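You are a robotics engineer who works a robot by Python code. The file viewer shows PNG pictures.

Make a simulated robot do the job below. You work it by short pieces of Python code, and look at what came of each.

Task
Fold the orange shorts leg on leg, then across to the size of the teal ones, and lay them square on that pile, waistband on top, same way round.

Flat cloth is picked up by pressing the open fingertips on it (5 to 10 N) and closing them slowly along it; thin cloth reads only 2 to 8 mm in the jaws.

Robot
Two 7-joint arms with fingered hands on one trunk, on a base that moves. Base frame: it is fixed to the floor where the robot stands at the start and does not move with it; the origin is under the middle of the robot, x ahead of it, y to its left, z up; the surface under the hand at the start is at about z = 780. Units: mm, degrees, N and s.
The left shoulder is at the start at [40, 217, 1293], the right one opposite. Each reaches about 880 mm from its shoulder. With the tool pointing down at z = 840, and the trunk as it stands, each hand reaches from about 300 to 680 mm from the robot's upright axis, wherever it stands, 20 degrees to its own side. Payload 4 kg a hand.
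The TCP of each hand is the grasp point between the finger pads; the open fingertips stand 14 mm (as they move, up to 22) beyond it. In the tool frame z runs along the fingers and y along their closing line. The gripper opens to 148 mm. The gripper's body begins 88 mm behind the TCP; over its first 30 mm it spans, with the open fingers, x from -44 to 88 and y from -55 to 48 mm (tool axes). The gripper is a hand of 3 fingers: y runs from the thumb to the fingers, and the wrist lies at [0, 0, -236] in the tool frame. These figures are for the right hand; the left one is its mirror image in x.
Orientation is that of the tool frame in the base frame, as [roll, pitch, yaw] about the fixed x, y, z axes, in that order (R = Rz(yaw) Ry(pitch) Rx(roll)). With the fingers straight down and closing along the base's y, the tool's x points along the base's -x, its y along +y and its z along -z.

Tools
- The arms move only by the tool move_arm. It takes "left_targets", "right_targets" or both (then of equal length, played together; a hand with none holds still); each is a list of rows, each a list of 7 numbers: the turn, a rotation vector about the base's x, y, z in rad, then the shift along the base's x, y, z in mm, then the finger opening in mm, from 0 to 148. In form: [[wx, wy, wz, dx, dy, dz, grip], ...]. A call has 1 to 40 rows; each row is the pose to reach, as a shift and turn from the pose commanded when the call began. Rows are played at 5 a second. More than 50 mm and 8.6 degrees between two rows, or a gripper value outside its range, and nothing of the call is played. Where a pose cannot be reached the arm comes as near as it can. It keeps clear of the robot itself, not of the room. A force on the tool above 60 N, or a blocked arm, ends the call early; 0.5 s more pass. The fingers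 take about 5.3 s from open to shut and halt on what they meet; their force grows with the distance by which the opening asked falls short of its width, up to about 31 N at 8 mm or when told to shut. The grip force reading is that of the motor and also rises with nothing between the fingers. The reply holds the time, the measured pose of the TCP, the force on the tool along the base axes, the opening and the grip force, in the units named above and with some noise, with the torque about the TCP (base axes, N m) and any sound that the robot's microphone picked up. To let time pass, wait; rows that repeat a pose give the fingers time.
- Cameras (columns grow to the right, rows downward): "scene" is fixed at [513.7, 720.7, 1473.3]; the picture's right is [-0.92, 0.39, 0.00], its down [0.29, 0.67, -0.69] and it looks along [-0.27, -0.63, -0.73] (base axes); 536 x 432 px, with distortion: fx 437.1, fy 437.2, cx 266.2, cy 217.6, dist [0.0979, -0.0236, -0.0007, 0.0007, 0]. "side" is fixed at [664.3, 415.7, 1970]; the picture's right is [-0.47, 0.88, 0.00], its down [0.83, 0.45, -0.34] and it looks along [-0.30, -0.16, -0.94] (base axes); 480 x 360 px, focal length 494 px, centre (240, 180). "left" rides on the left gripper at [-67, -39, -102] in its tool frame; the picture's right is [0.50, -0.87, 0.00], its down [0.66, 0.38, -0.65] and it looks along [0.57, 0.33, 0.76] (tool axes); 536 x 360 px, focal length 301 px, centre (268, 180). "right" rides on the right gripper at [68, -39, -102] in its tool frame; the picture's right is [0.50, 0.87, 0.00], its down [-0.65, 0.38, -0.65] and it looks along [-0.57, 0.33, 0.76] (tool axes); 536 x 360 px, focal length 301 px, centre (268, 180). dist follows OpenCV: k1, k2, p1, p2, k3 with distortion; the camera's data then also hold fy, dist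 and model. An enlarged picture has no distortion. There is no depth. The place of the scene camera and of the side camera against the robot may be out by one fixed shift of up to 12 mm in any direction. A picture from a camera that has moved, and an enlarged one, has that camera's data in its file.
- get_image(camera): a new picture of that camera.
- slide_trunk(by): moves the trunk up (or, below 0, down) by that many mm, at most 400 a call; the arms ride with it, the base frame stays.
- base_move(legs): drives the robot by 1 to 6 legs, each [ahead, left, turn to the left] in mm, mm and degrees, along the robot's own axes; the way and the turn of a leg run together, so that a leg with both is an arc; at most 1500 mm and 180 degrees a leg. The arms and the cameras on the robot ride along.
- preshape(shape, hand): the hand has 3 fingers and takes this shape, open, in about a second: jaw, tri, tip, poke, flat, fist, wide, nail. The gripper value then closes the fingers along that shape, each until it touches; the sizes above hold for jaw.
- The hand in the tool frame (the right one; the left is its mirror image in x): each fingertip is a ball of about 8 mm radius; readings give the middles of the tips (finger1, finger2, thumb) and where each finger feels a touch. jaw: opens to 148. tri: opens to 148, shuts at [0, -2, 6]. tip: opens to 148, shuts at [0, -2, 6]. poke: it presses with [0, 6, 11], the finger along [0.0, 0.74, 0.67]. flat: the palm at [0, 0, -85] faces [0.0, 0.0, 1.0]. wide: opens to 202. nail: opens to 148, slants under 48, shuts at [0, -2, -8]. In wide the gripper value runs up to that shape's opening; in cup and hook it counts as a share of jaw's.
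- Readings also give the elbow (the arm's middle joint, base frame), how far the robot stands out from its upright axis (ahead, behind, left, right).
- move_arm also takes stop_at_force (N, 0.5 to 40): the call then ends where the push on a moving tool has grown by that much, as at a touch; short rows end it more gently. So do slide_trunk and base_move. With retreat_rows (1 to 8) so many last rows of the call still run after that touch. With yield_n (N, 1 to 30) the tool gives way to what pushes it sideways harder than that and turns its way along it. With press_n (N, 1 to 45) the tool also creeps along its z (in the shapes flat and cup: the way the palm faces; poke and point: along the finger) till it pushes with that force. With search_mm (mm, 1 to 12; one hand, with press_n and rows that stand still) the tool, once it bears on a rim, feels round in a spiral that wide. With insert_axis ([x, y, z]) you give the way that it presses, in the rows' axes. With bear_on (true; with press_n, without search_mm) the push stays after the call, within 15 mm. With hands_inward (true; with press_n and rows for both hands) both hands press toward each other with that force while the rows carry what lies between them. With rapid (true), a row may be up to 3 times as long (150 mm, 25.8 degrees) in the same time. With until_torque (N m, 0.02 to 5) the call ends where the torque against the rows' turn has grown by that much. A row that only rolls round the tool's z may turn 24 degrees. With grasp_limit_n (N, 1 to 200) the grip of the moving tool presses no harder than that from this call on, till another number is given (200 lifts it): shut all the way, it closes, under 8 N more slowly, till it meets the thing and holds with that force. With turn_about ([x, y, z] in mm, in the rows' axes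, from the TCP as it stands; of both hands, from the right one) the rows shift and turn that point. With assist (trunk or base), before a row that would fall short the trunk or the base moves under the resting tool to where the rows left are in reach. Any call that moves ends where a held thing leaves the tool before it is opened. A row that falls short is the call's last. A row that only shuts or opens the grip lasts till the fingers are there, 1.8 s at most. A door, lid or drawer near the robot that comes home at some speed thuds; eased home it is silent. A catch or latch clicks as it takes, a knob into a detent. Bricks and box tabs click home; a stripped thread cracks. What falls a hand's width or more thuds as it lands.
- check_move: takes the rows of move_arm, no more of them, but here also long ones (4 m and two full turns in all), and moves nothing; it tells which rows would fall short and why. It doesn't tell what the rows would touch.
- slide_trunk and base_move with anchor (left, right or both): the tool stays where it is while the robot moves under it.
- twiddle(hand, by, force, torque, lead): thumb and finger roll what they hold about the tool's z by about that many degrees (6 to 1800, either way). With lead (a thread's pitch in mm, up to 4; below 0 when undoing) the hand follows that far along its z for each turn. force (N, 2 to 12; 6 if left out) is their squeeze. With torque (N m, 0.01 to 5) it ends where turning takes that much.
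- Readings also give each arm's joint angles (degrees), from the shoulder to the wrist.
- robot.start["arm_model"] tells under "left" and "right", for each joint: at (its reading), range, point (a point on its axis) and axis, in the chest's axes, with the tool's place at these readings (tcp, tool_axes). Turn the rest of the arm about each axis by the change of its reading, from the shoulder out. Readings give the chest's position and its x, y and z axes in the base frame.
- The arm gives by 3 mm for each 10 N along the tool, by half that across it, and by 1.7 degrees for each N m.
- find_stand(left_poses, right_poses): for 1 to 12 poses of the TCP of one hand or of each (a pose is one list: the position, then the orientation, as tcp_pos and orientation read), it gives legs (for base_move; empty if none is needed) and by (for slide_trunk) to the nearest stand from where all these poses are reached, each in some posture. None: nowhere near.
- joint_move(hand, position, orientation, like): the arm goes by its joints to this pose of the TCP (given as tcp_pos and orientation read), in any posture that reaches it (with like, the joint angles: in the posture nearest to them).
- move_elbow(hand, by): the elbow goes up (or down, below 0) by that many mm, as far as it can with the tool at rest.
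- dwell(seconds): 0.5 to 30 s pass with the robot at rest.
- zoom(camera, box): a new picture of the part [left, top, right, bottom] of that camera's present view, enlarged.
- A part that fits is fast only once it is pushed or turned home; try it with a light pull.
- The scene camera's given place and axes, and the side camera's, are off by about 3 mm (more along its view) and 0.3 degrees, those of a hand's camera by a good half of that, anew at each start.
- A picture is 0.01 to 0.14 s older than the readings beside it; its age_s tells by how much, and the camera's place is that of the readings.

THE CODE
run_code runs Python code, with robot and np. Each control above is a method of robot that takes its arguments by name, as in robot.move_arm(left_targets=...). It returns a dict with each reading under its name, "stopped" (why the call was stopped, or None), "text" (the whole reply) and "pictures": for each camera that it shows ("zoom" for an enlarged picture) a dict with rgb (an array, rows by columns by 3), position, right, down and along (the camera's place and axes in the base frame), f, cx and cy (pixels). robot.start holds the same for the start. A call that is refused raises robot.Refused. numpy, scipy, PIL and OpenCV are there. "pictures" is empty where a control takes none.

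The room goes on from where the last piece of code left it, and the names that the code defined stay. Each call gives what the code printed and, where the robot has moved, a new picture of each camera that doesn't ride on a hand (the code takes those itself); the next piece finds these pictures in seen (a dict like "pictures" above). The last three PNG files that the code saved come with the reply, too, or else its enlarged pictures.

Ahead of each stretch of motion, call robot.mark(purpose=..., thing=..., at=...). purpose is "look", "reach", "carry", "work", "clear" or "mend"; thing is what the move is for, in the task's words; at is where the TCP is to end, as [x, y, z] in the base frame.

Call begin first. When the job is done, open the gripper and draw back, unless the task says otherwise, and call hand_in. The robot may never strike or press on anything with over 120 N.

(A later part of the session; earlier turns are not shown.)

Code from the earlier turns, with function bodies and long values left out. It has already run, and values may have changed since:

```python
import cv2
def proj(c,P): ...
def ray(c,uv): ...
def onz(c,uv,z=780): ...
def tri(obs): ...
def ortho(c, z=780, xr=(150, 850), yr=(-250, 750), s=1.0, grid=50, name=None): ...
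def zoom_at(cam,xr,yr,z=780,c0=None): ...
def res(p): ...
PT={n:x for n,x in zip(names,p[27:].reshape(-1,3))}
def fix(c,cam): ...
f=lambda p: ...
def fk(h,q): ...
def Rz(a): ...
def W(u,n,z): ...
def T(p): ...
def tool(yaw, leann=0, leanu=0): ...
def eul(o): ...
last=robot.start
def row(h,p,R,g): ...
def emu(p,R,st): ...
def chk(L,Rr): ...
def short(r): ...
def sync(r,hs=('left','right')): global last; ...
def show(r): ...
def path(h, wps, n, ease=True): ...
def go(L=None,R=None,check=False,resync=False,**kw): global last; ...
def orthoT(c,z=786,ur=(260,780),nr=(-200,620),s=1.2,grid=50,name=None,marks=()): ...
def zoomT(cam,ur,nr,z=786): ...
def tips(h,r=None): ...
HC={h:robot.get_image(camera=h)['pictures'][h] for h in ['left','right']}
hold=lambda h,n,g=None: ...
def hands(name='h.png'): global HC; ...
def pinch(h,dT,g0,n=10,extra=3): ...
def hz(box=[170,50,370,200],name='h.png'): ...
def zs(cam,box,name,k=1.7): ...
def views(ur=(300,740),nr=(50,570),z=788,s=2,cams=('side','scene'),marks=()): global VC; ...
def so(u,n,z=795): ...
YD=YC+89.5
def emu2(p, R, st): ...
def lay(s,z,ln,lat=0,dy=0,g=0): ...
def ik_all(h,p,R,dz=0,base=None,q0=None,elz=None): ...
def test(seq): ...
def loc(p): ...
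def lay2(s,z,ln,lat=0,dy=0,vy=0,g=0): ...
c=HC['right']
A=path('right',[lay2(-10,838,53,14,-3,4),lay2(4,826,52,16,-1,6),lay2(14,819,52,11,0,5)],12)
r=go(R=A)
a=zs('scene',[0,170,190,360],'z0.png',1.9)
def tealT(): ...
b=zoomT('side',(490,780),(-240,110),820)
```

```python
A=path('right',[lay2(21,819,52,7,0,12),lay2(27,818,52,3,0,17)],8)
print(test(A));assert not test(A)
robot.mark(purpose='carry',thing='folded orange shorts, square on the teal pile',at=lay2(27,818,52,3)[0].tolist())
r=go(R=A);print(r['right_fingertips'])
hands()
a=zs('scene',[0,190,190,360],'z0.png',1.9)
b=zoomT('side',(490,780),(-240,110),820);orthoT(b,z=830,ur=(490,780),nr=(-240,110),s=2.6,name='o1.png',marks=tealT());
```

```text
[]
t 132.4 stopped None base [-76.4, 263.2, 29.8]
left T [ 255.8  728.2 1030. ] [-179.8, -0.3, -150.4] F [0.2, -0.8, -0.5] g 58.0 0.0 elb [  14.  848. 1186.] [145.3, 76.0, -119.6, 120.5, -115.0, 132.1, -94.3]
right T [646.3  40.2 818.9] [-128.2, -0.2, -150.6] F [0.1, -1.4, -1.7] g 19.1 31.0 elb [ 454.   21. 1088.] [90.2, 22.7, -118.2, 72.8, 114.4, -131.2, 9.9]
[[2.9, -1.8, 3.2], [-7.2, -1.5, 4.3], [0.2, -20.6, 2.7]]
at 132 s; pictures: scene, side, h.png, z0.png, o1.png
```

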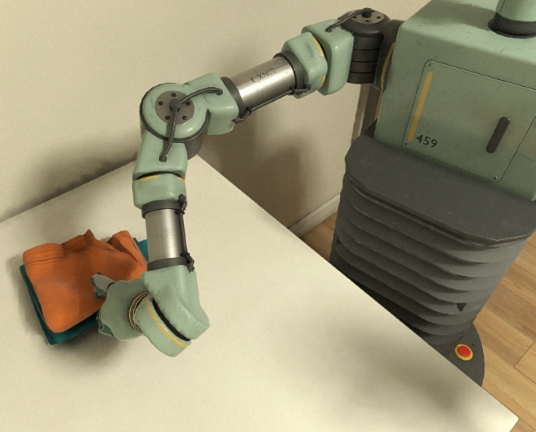

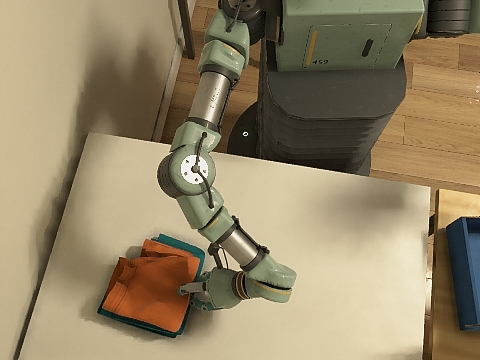

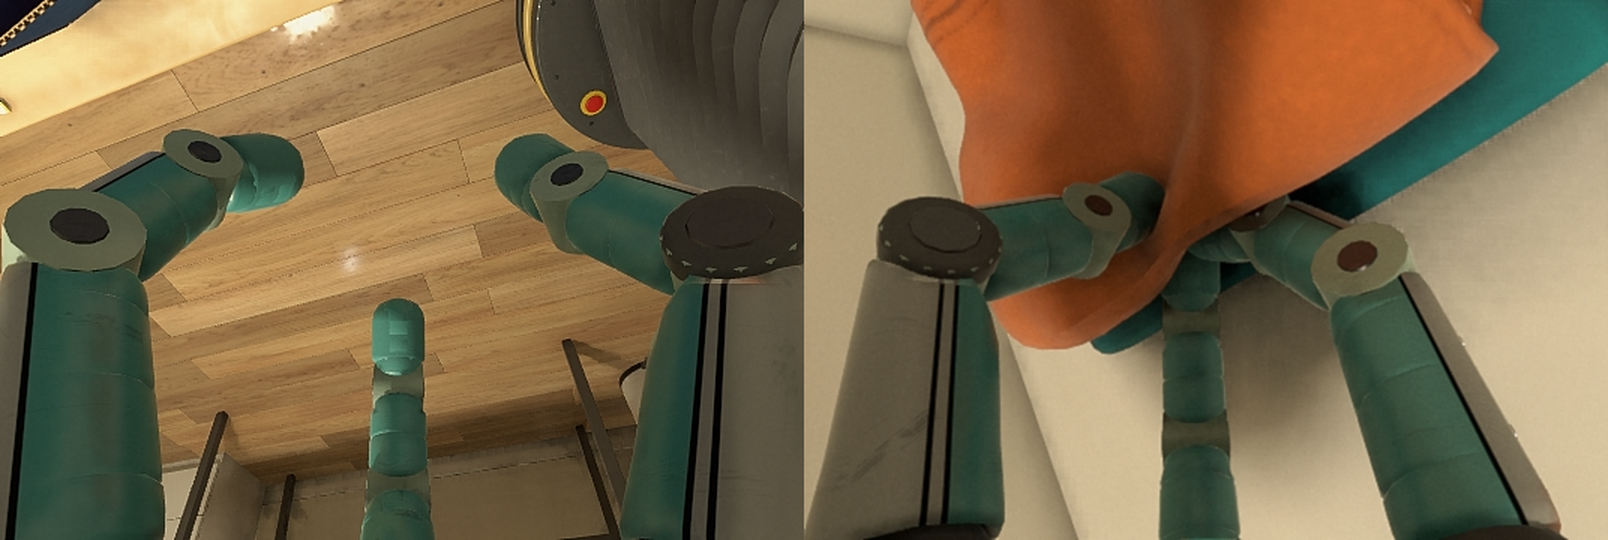

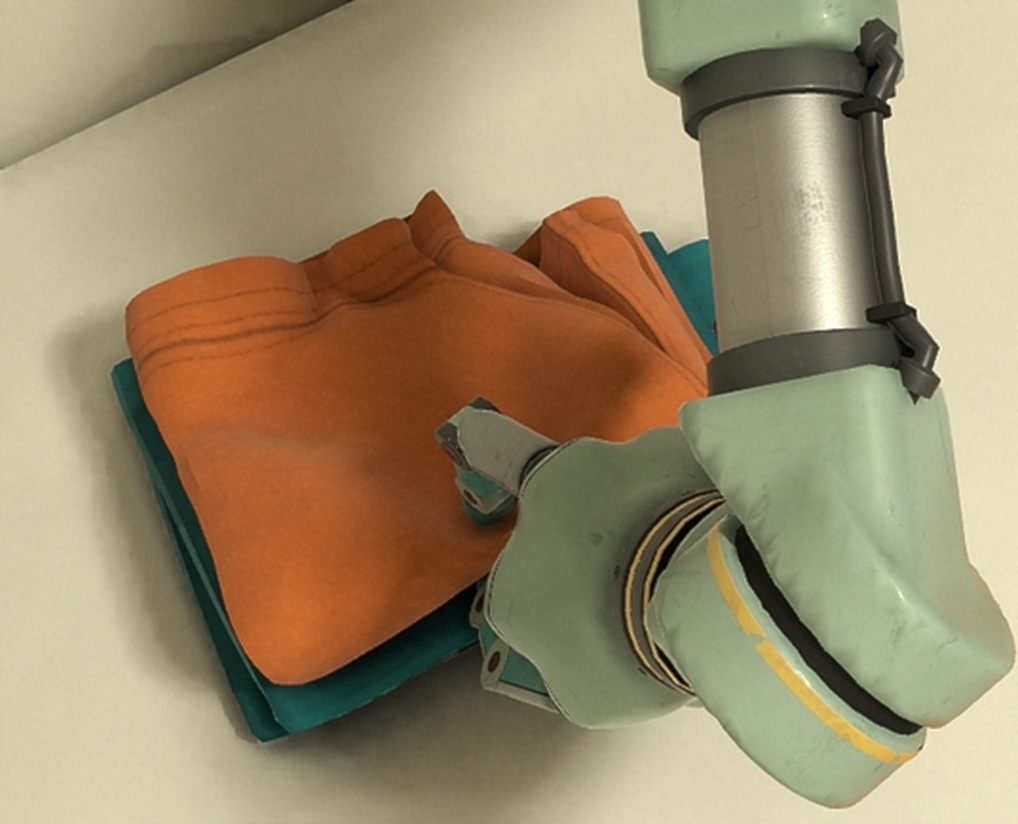

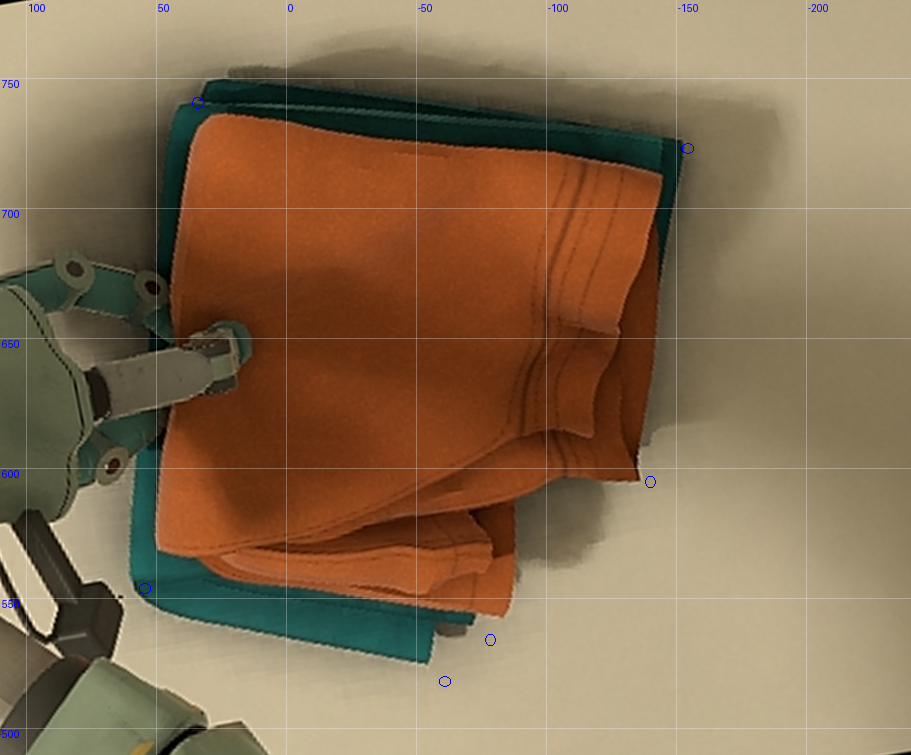

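```python
A=[lay2(s,z,ln,lat,0,17,g) for s,z,ln,lat,g in [(26,818,52,2,26),(25,819,52,1,32),(25,820,52,1,38),(29,820,52,0,42),(37,821,52,-2,44),(48,823,51,-5,46),(62,828,49,-9,48),(76,840,45,-14,52),(90,860,40,-20,56),(100,885,34,-26,60),(106,905,30,-30,60)]]
print(test(A));assert not test(A)
robot.mark(purpose='clear',thing='folded orange shorts',at=A[-1][0].tolist())
r=go(R=A)
hands()
a=zs('scene',[0,190,190,360],'z0.png',1.9)
b=zoomT('side',(490,780),(-240,110),820);orthoT(b,z=830,ur=(490,780),nr=(-240,110),s=2.6,name='o1.png',marks=tealT());
```

```text
[]
t 135.8 stopped None base [-76.4, 263.2, 29.8]
left T [ 255.9  728.2 1029.9] [-179.8, -0.3, -150.4] F [0.2, -0.9, -0.3] g 58.0 0.0 elb [  14.  848. 1186.] [145.5, 75.9, -119.6, 120.4, -115.0, 132.2, -94.4]
right T [621.9 121.9 905.5] [-150.4, -0.3, -150.3] F [0.9, 0.2, -0.7] g 58.2 0.1 elb [ 447.    2. 1158.] [101.2, 25.9, -107.4, 80.6, 130.7, -129.3, 8.3]
at 136 s; pictures: scene, side, h.png, z0.png, o1.png
```

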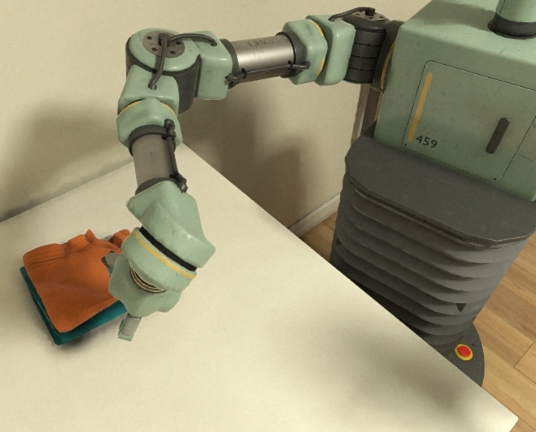

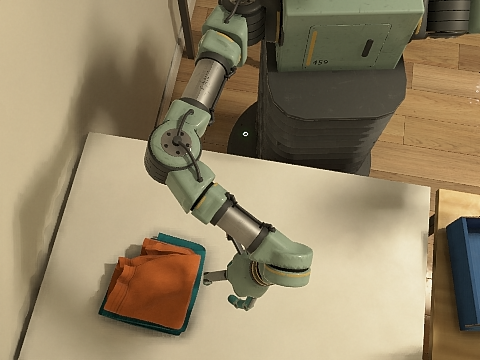

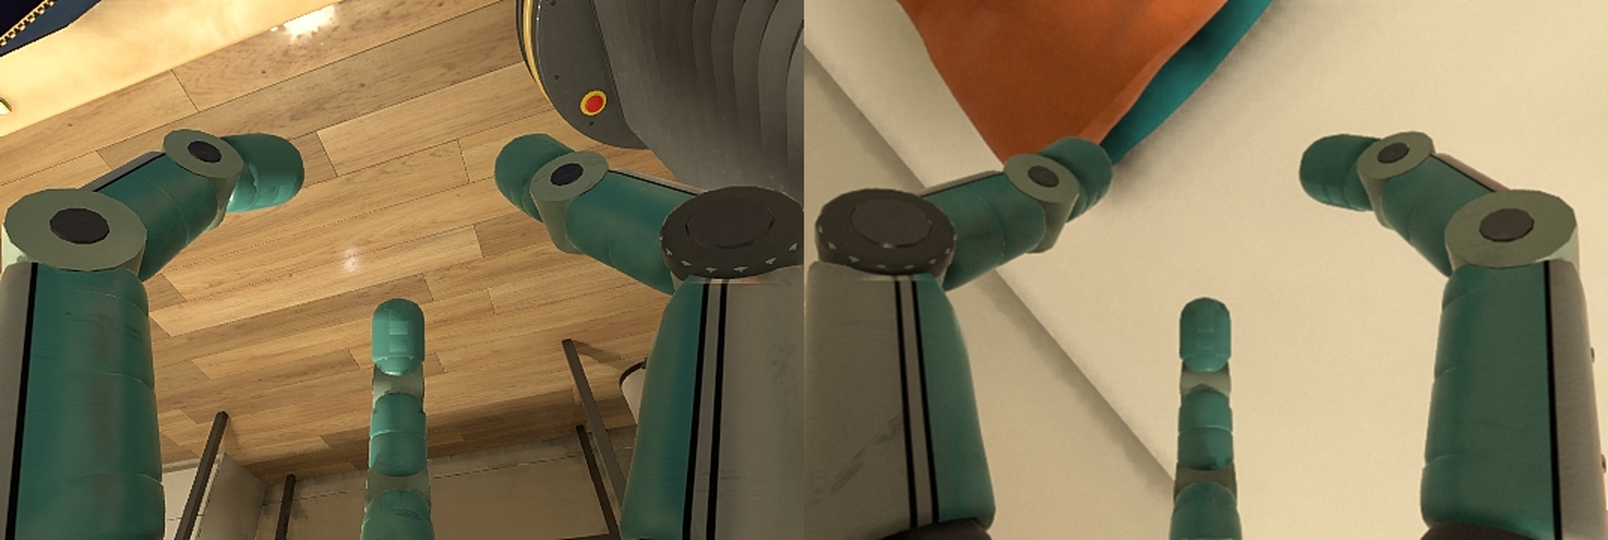

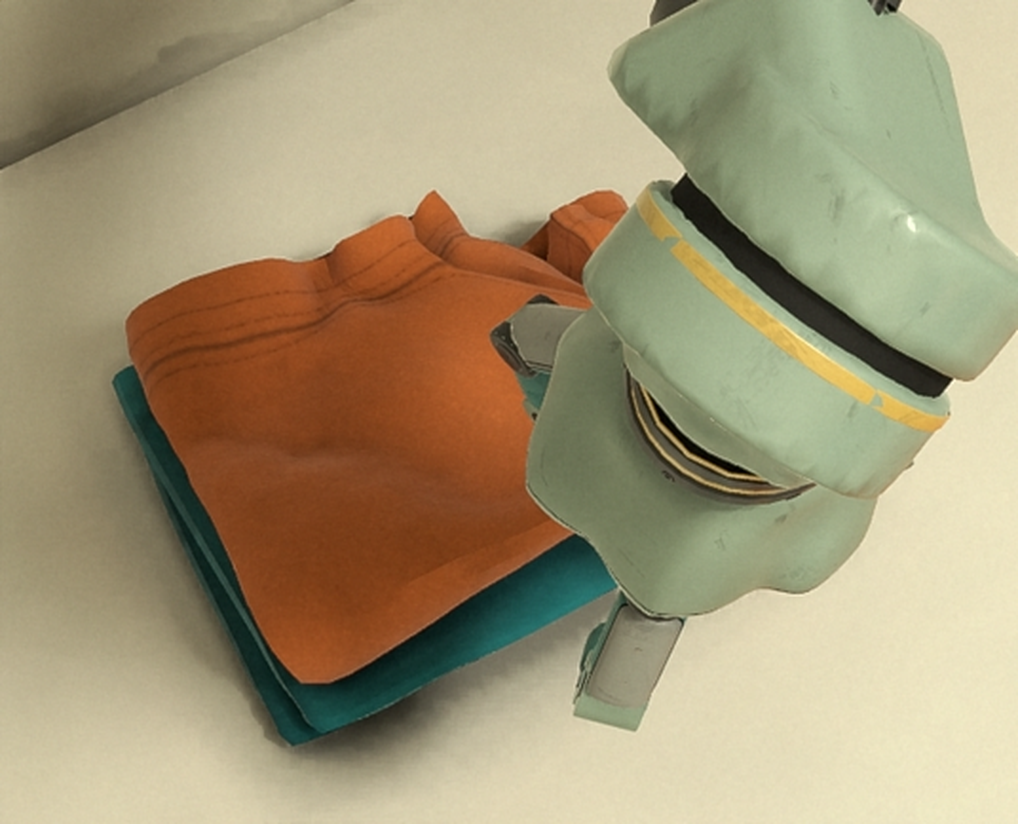

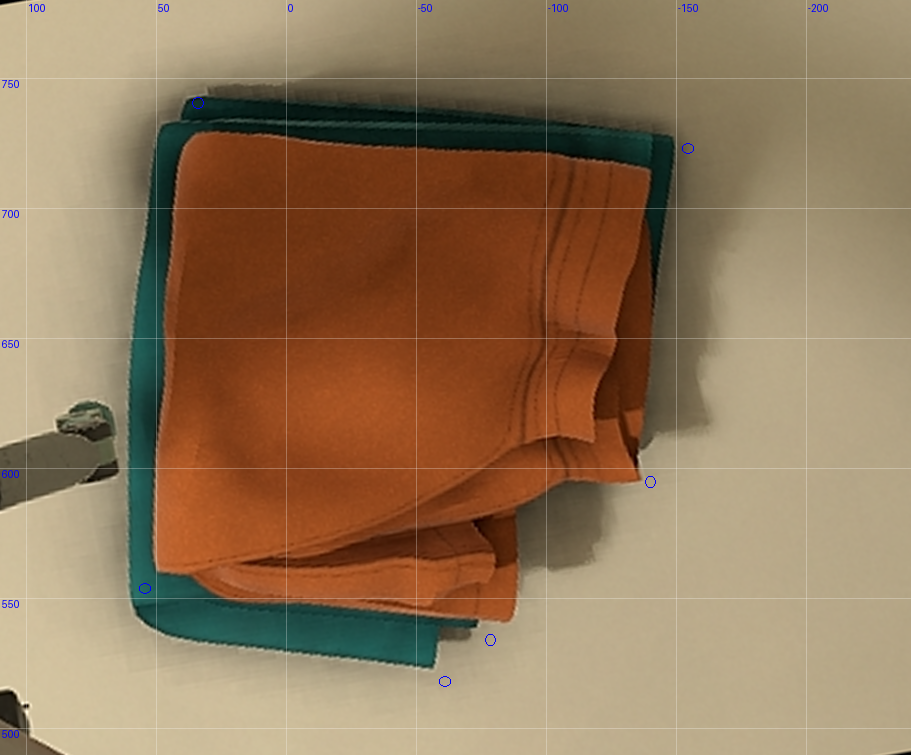

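```python
def so(u,n,z=830): return proj(b,W(u,n,z))
for nm,pa,pb in [('waist far',(715,-140),(126,320)),('waist near low',(595,-136),(434,191)),('waist near top',(610,-118),(410,220)),('band junction',(611,-87),(442,265)),('fold far',(726,38),(315,683)),('wave',(646,-125),(335,250)),('leg R corner',(561,-80),(590,200)),('teal fold far',(731,48),(322,730)),('teal waist far',(728,-141),(113,380))]:
    p,e=tri([(b,so(*pa)),(a,np.array(pb)/1.9)]);print(nm,T(p).round(),np.round(e,1))
zs('side',[90,222,220,345],'z1.png',2.2);
```

```text
waist far [ 714. -138.  837.] [1.3 1.3]
waist near low [ 594. -139.  821.] [0.3 0.3]
waist near top [ 611. -117.  834.] [0.1 0.1]
band junction [612. -86. 836.] [0.2 0.2]
fold far [725.  36. 817.] [0.2 0.2]
wave [ 642. -125.  831.] [3.6 3.6]
leg R corner [558. -79. 835.] [4.2 4.2]
teal fold far [731.  45. 804.] [0.4 0.4]
teal waist far [ 727. -149.  802.] [0.2 0.2]
at 136 s; pictures: z1.png
```

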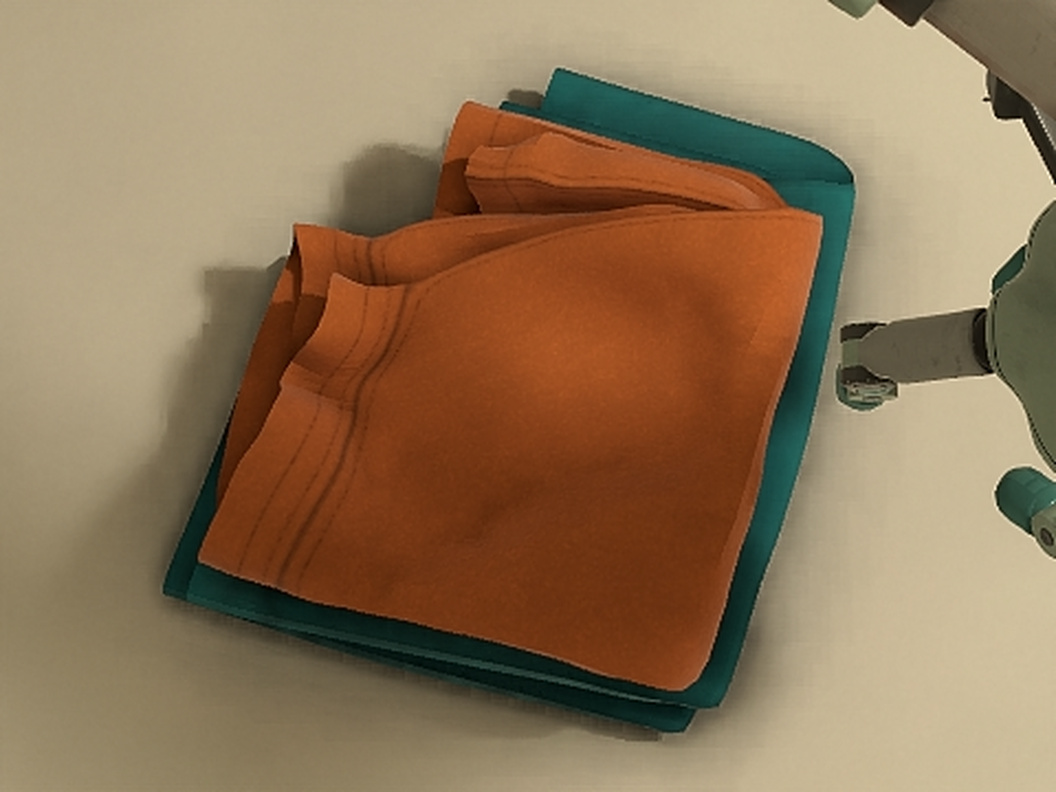

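```python
def heights(ur=(540,740),nr=(-150,60),name='o1.png'):
    def avg(cam):
        zz=[zoomT(cam,ur,nr,830) for _ in range(4)];c=dict(zz[0]);c['rgb']=np.mean([z['rgb'] for z in zz],0).astype(np.uint8);return c
    A_,B_=avg('side'),avg('scene');zs_=np.arange(800,880,2);sc=[]
    for z in zs_:
        im=[np.array(orthoT(c,z=z,ur=ur,nr=nr,s=1,grid=0))[...,0].astype(np.float32) for c in (A_,B_)]
        im=[np.log(i+5) for i in im];im=[cv2.GaussianBlur(i,(0,0),1.5)-cv2.GaussianBlur(i,(0,0),9) for i in im]
        g=lambda x:cv2.GaussianBlur(x,(0,0),10)
        sc.append(g(im[0]*im[1])/np.sqrt(g(im[0]**2)*g(im[1]**2)+1e-12))
    sc=np.array(sc);H=zs_[sc.argmax(0)];Q=sc.max(0)
    print('      '+' '.join('%5d'%n for n in range(nr[1]-15,nr[0],-20)))
    for i in range(15,H.shape[0],20): print('%4d  '%(ur[1]-i)+' '.join(('%5d'%H[i,j] if Q[i,j]>.6 else '    .') for j in range(15,H.shape[1],20)))
heights()
```

```text
45    25     5   -15   -35   -55   -75   -95  -115  -135
 725    818   818   836   832   830   830   826   826   822   804
 705    818   818   838   838   836   832   830   828   822     .
 685    820   820   820   836   830   830   828   838     .     .
 665    824   824   834   834   832   830   830   830     .     .
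 645    824   824   836   830   830   834   830   830     .     .
 625      .     .     .     .     .     .   832   832     .     .
 605      .     .     .     .     .     .   830     .     .     .
 585      .     .     .     .     .     .   826   820     .     .
 565      .     .     .     .     .     .   826     .     .     .
 545      .     .     .     .     .     .     .     .     .     .
at 136 s; pictures: 391_zoom.png, 393_zoom.png, 395_zoom.png
```

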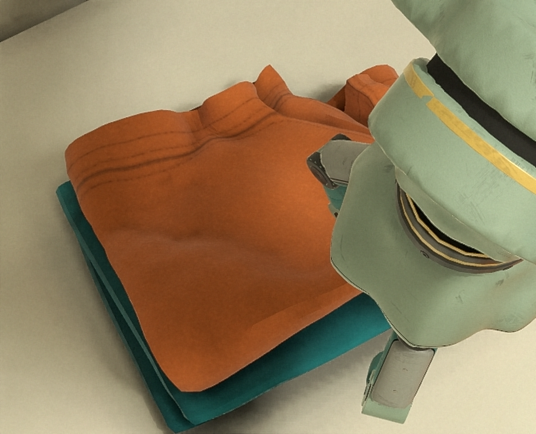

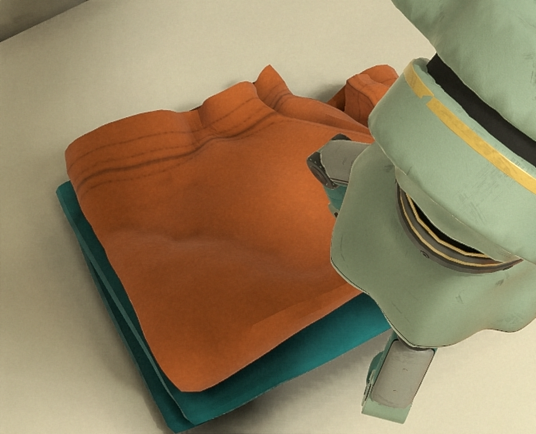

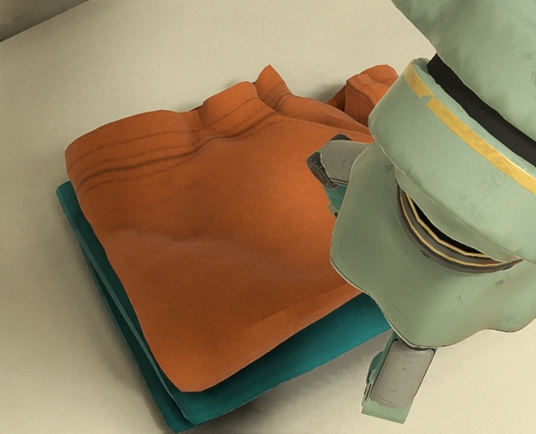

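```python
A=path('right',[(W(400,120,1010),tool(YD+17),90)],12)
print(test(A));assert not test(A)
robot.mark(purpose='clear',thing='folded orange shorts',at=A[-1][0].tolist())
r=go(R=A)
heights()
a=zs('scene',[0,200,190,360],'z0.png',1.9)
b=zoomT('side',(490,780),(-240,110),820);orthoT(b,z=820,ur=(490,780),nr=(-240,110),s=2.6,name='o1.png',marks=tealT());
zs('right',[130,60,400,260],'z1.png',1.9);
```

```text
[]
t 139.2 stopped None base [-76.4, 263.2, 29.8]
left T [ 255.9  727.8 1030.1] [-179.8, -0.3, -150.4] F [0.0, -0.2, -0.3] g 58.0 0.1 elb [  15.  848. 1187.] [145.2, 75.9, -119.7, 120.4, -115.0, 131.9, -94.3]
right T [ 399.5  118.1 1010.9] [179.7, -0.3, -150.4] F [0.6, 0.2, -0.5] g 90.2 0.1 elb [ 352. -159. 1223.] [120.8, 52.8, -96.9, 128.4, 152.5, -112.6, 22.1]
         45    25     5   -15   -35   -55   -75   -95  -115  -135
 725    818   818   836   832   832   830   830   826   824   806
 705    818   818   838   838   836   834   830   828   822     .
 685    820   820   846   842   834   830   828   838     .     .
 665    824   824   840   838   832   830   830   830     .     .
 645    824   824   832   830   830   830   830   830     .     .
 625    824   824   832   828   828   832   832   832     .     .
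 605    820   822   836   840   836   832   830   824     .     .
 585    818   818   844   842   838   830   826   820     .     .
 565    818   816   842   840   836   830   826     .     .     .
 545    878   812   816   828   826   824     .     .     .     .
at 139 s; pictures: scene, side, z0.png, o1.png, z1.png
```

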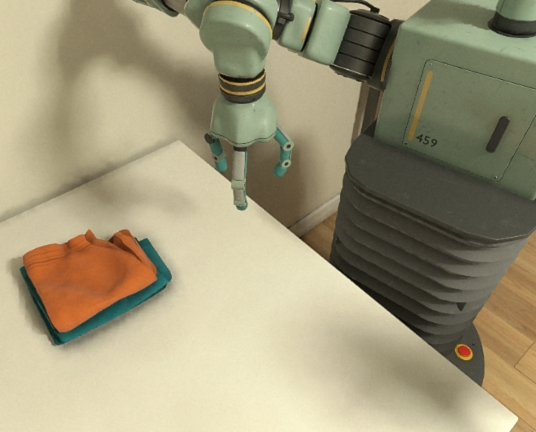

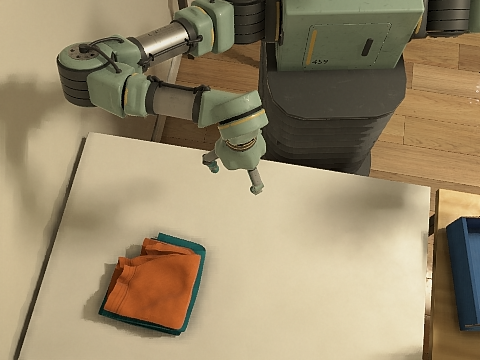

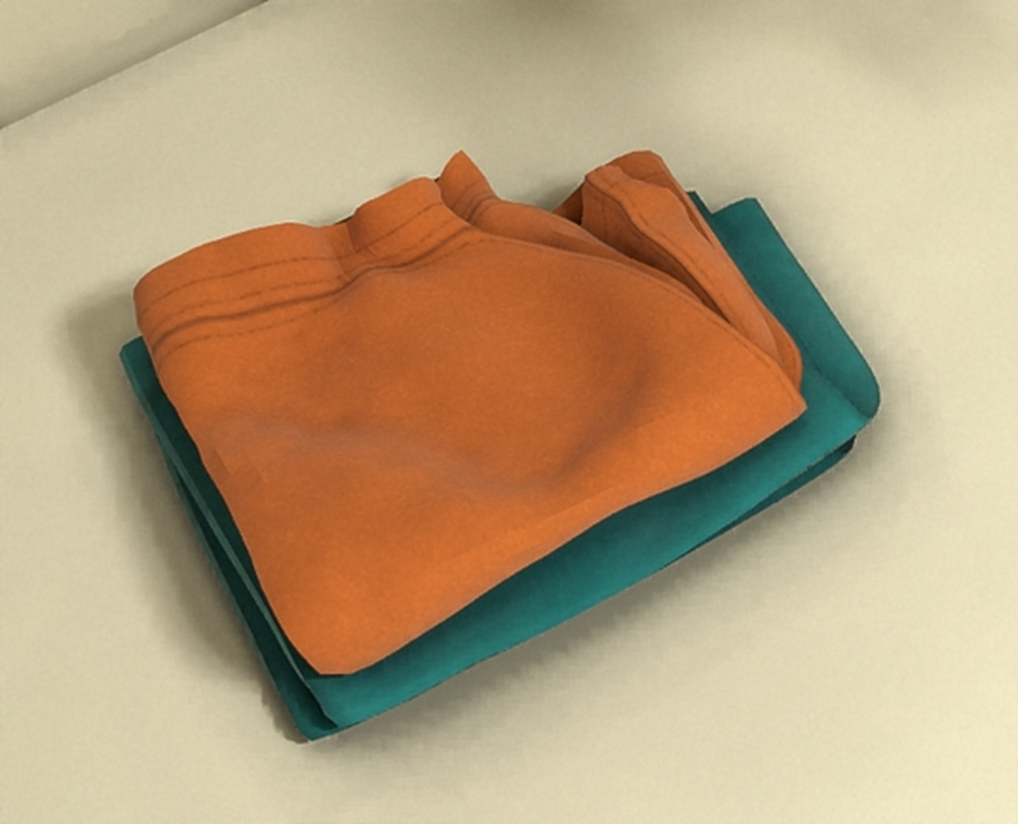

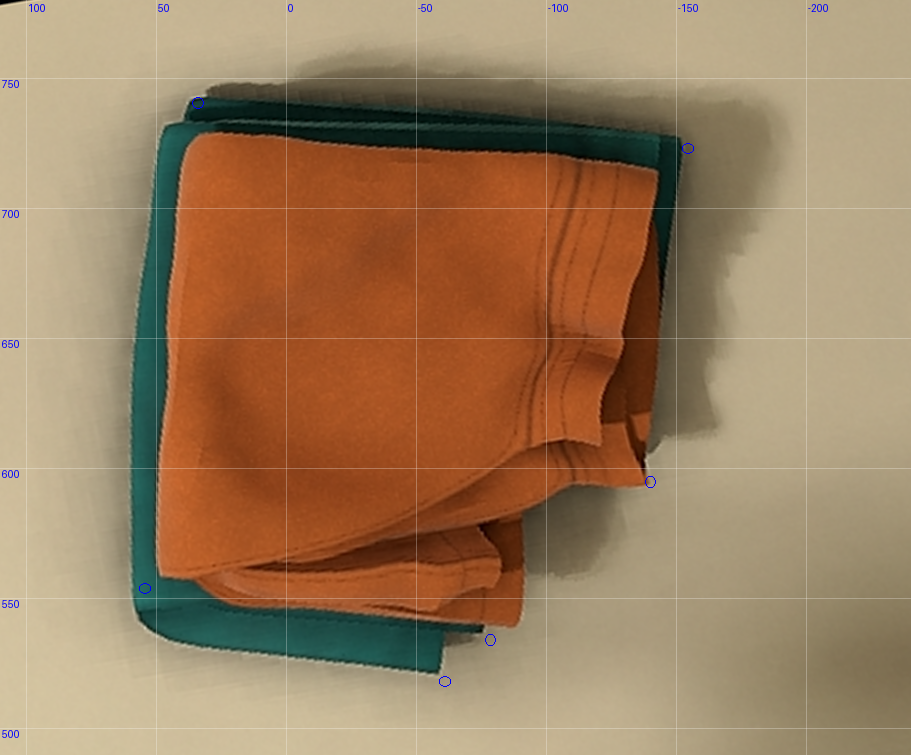

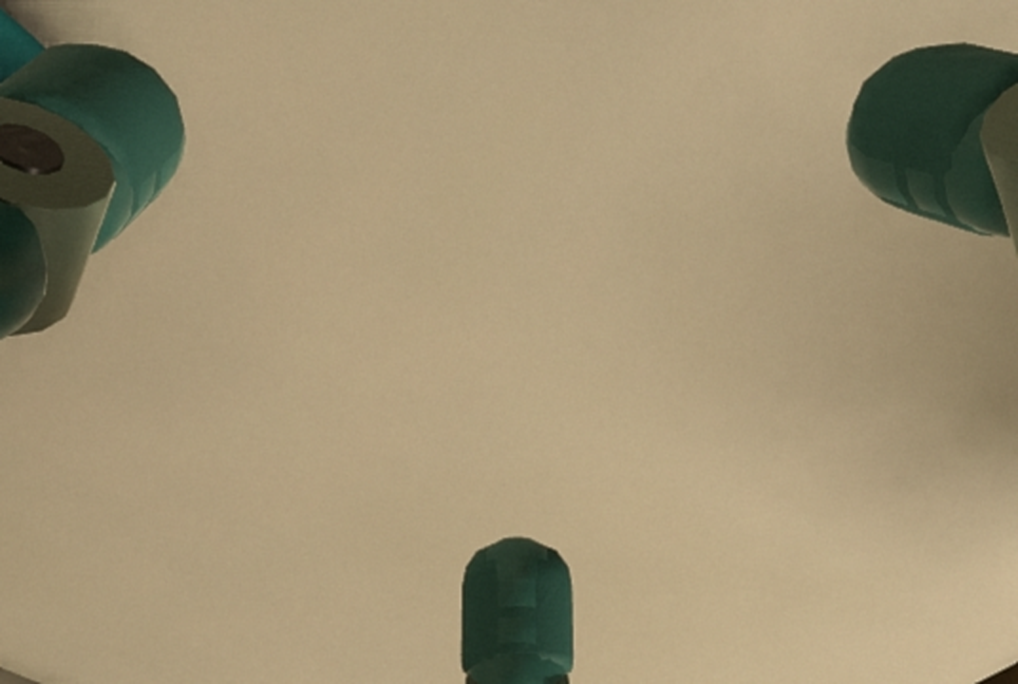

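Request:
hand_in()

```text
Handed in.
```

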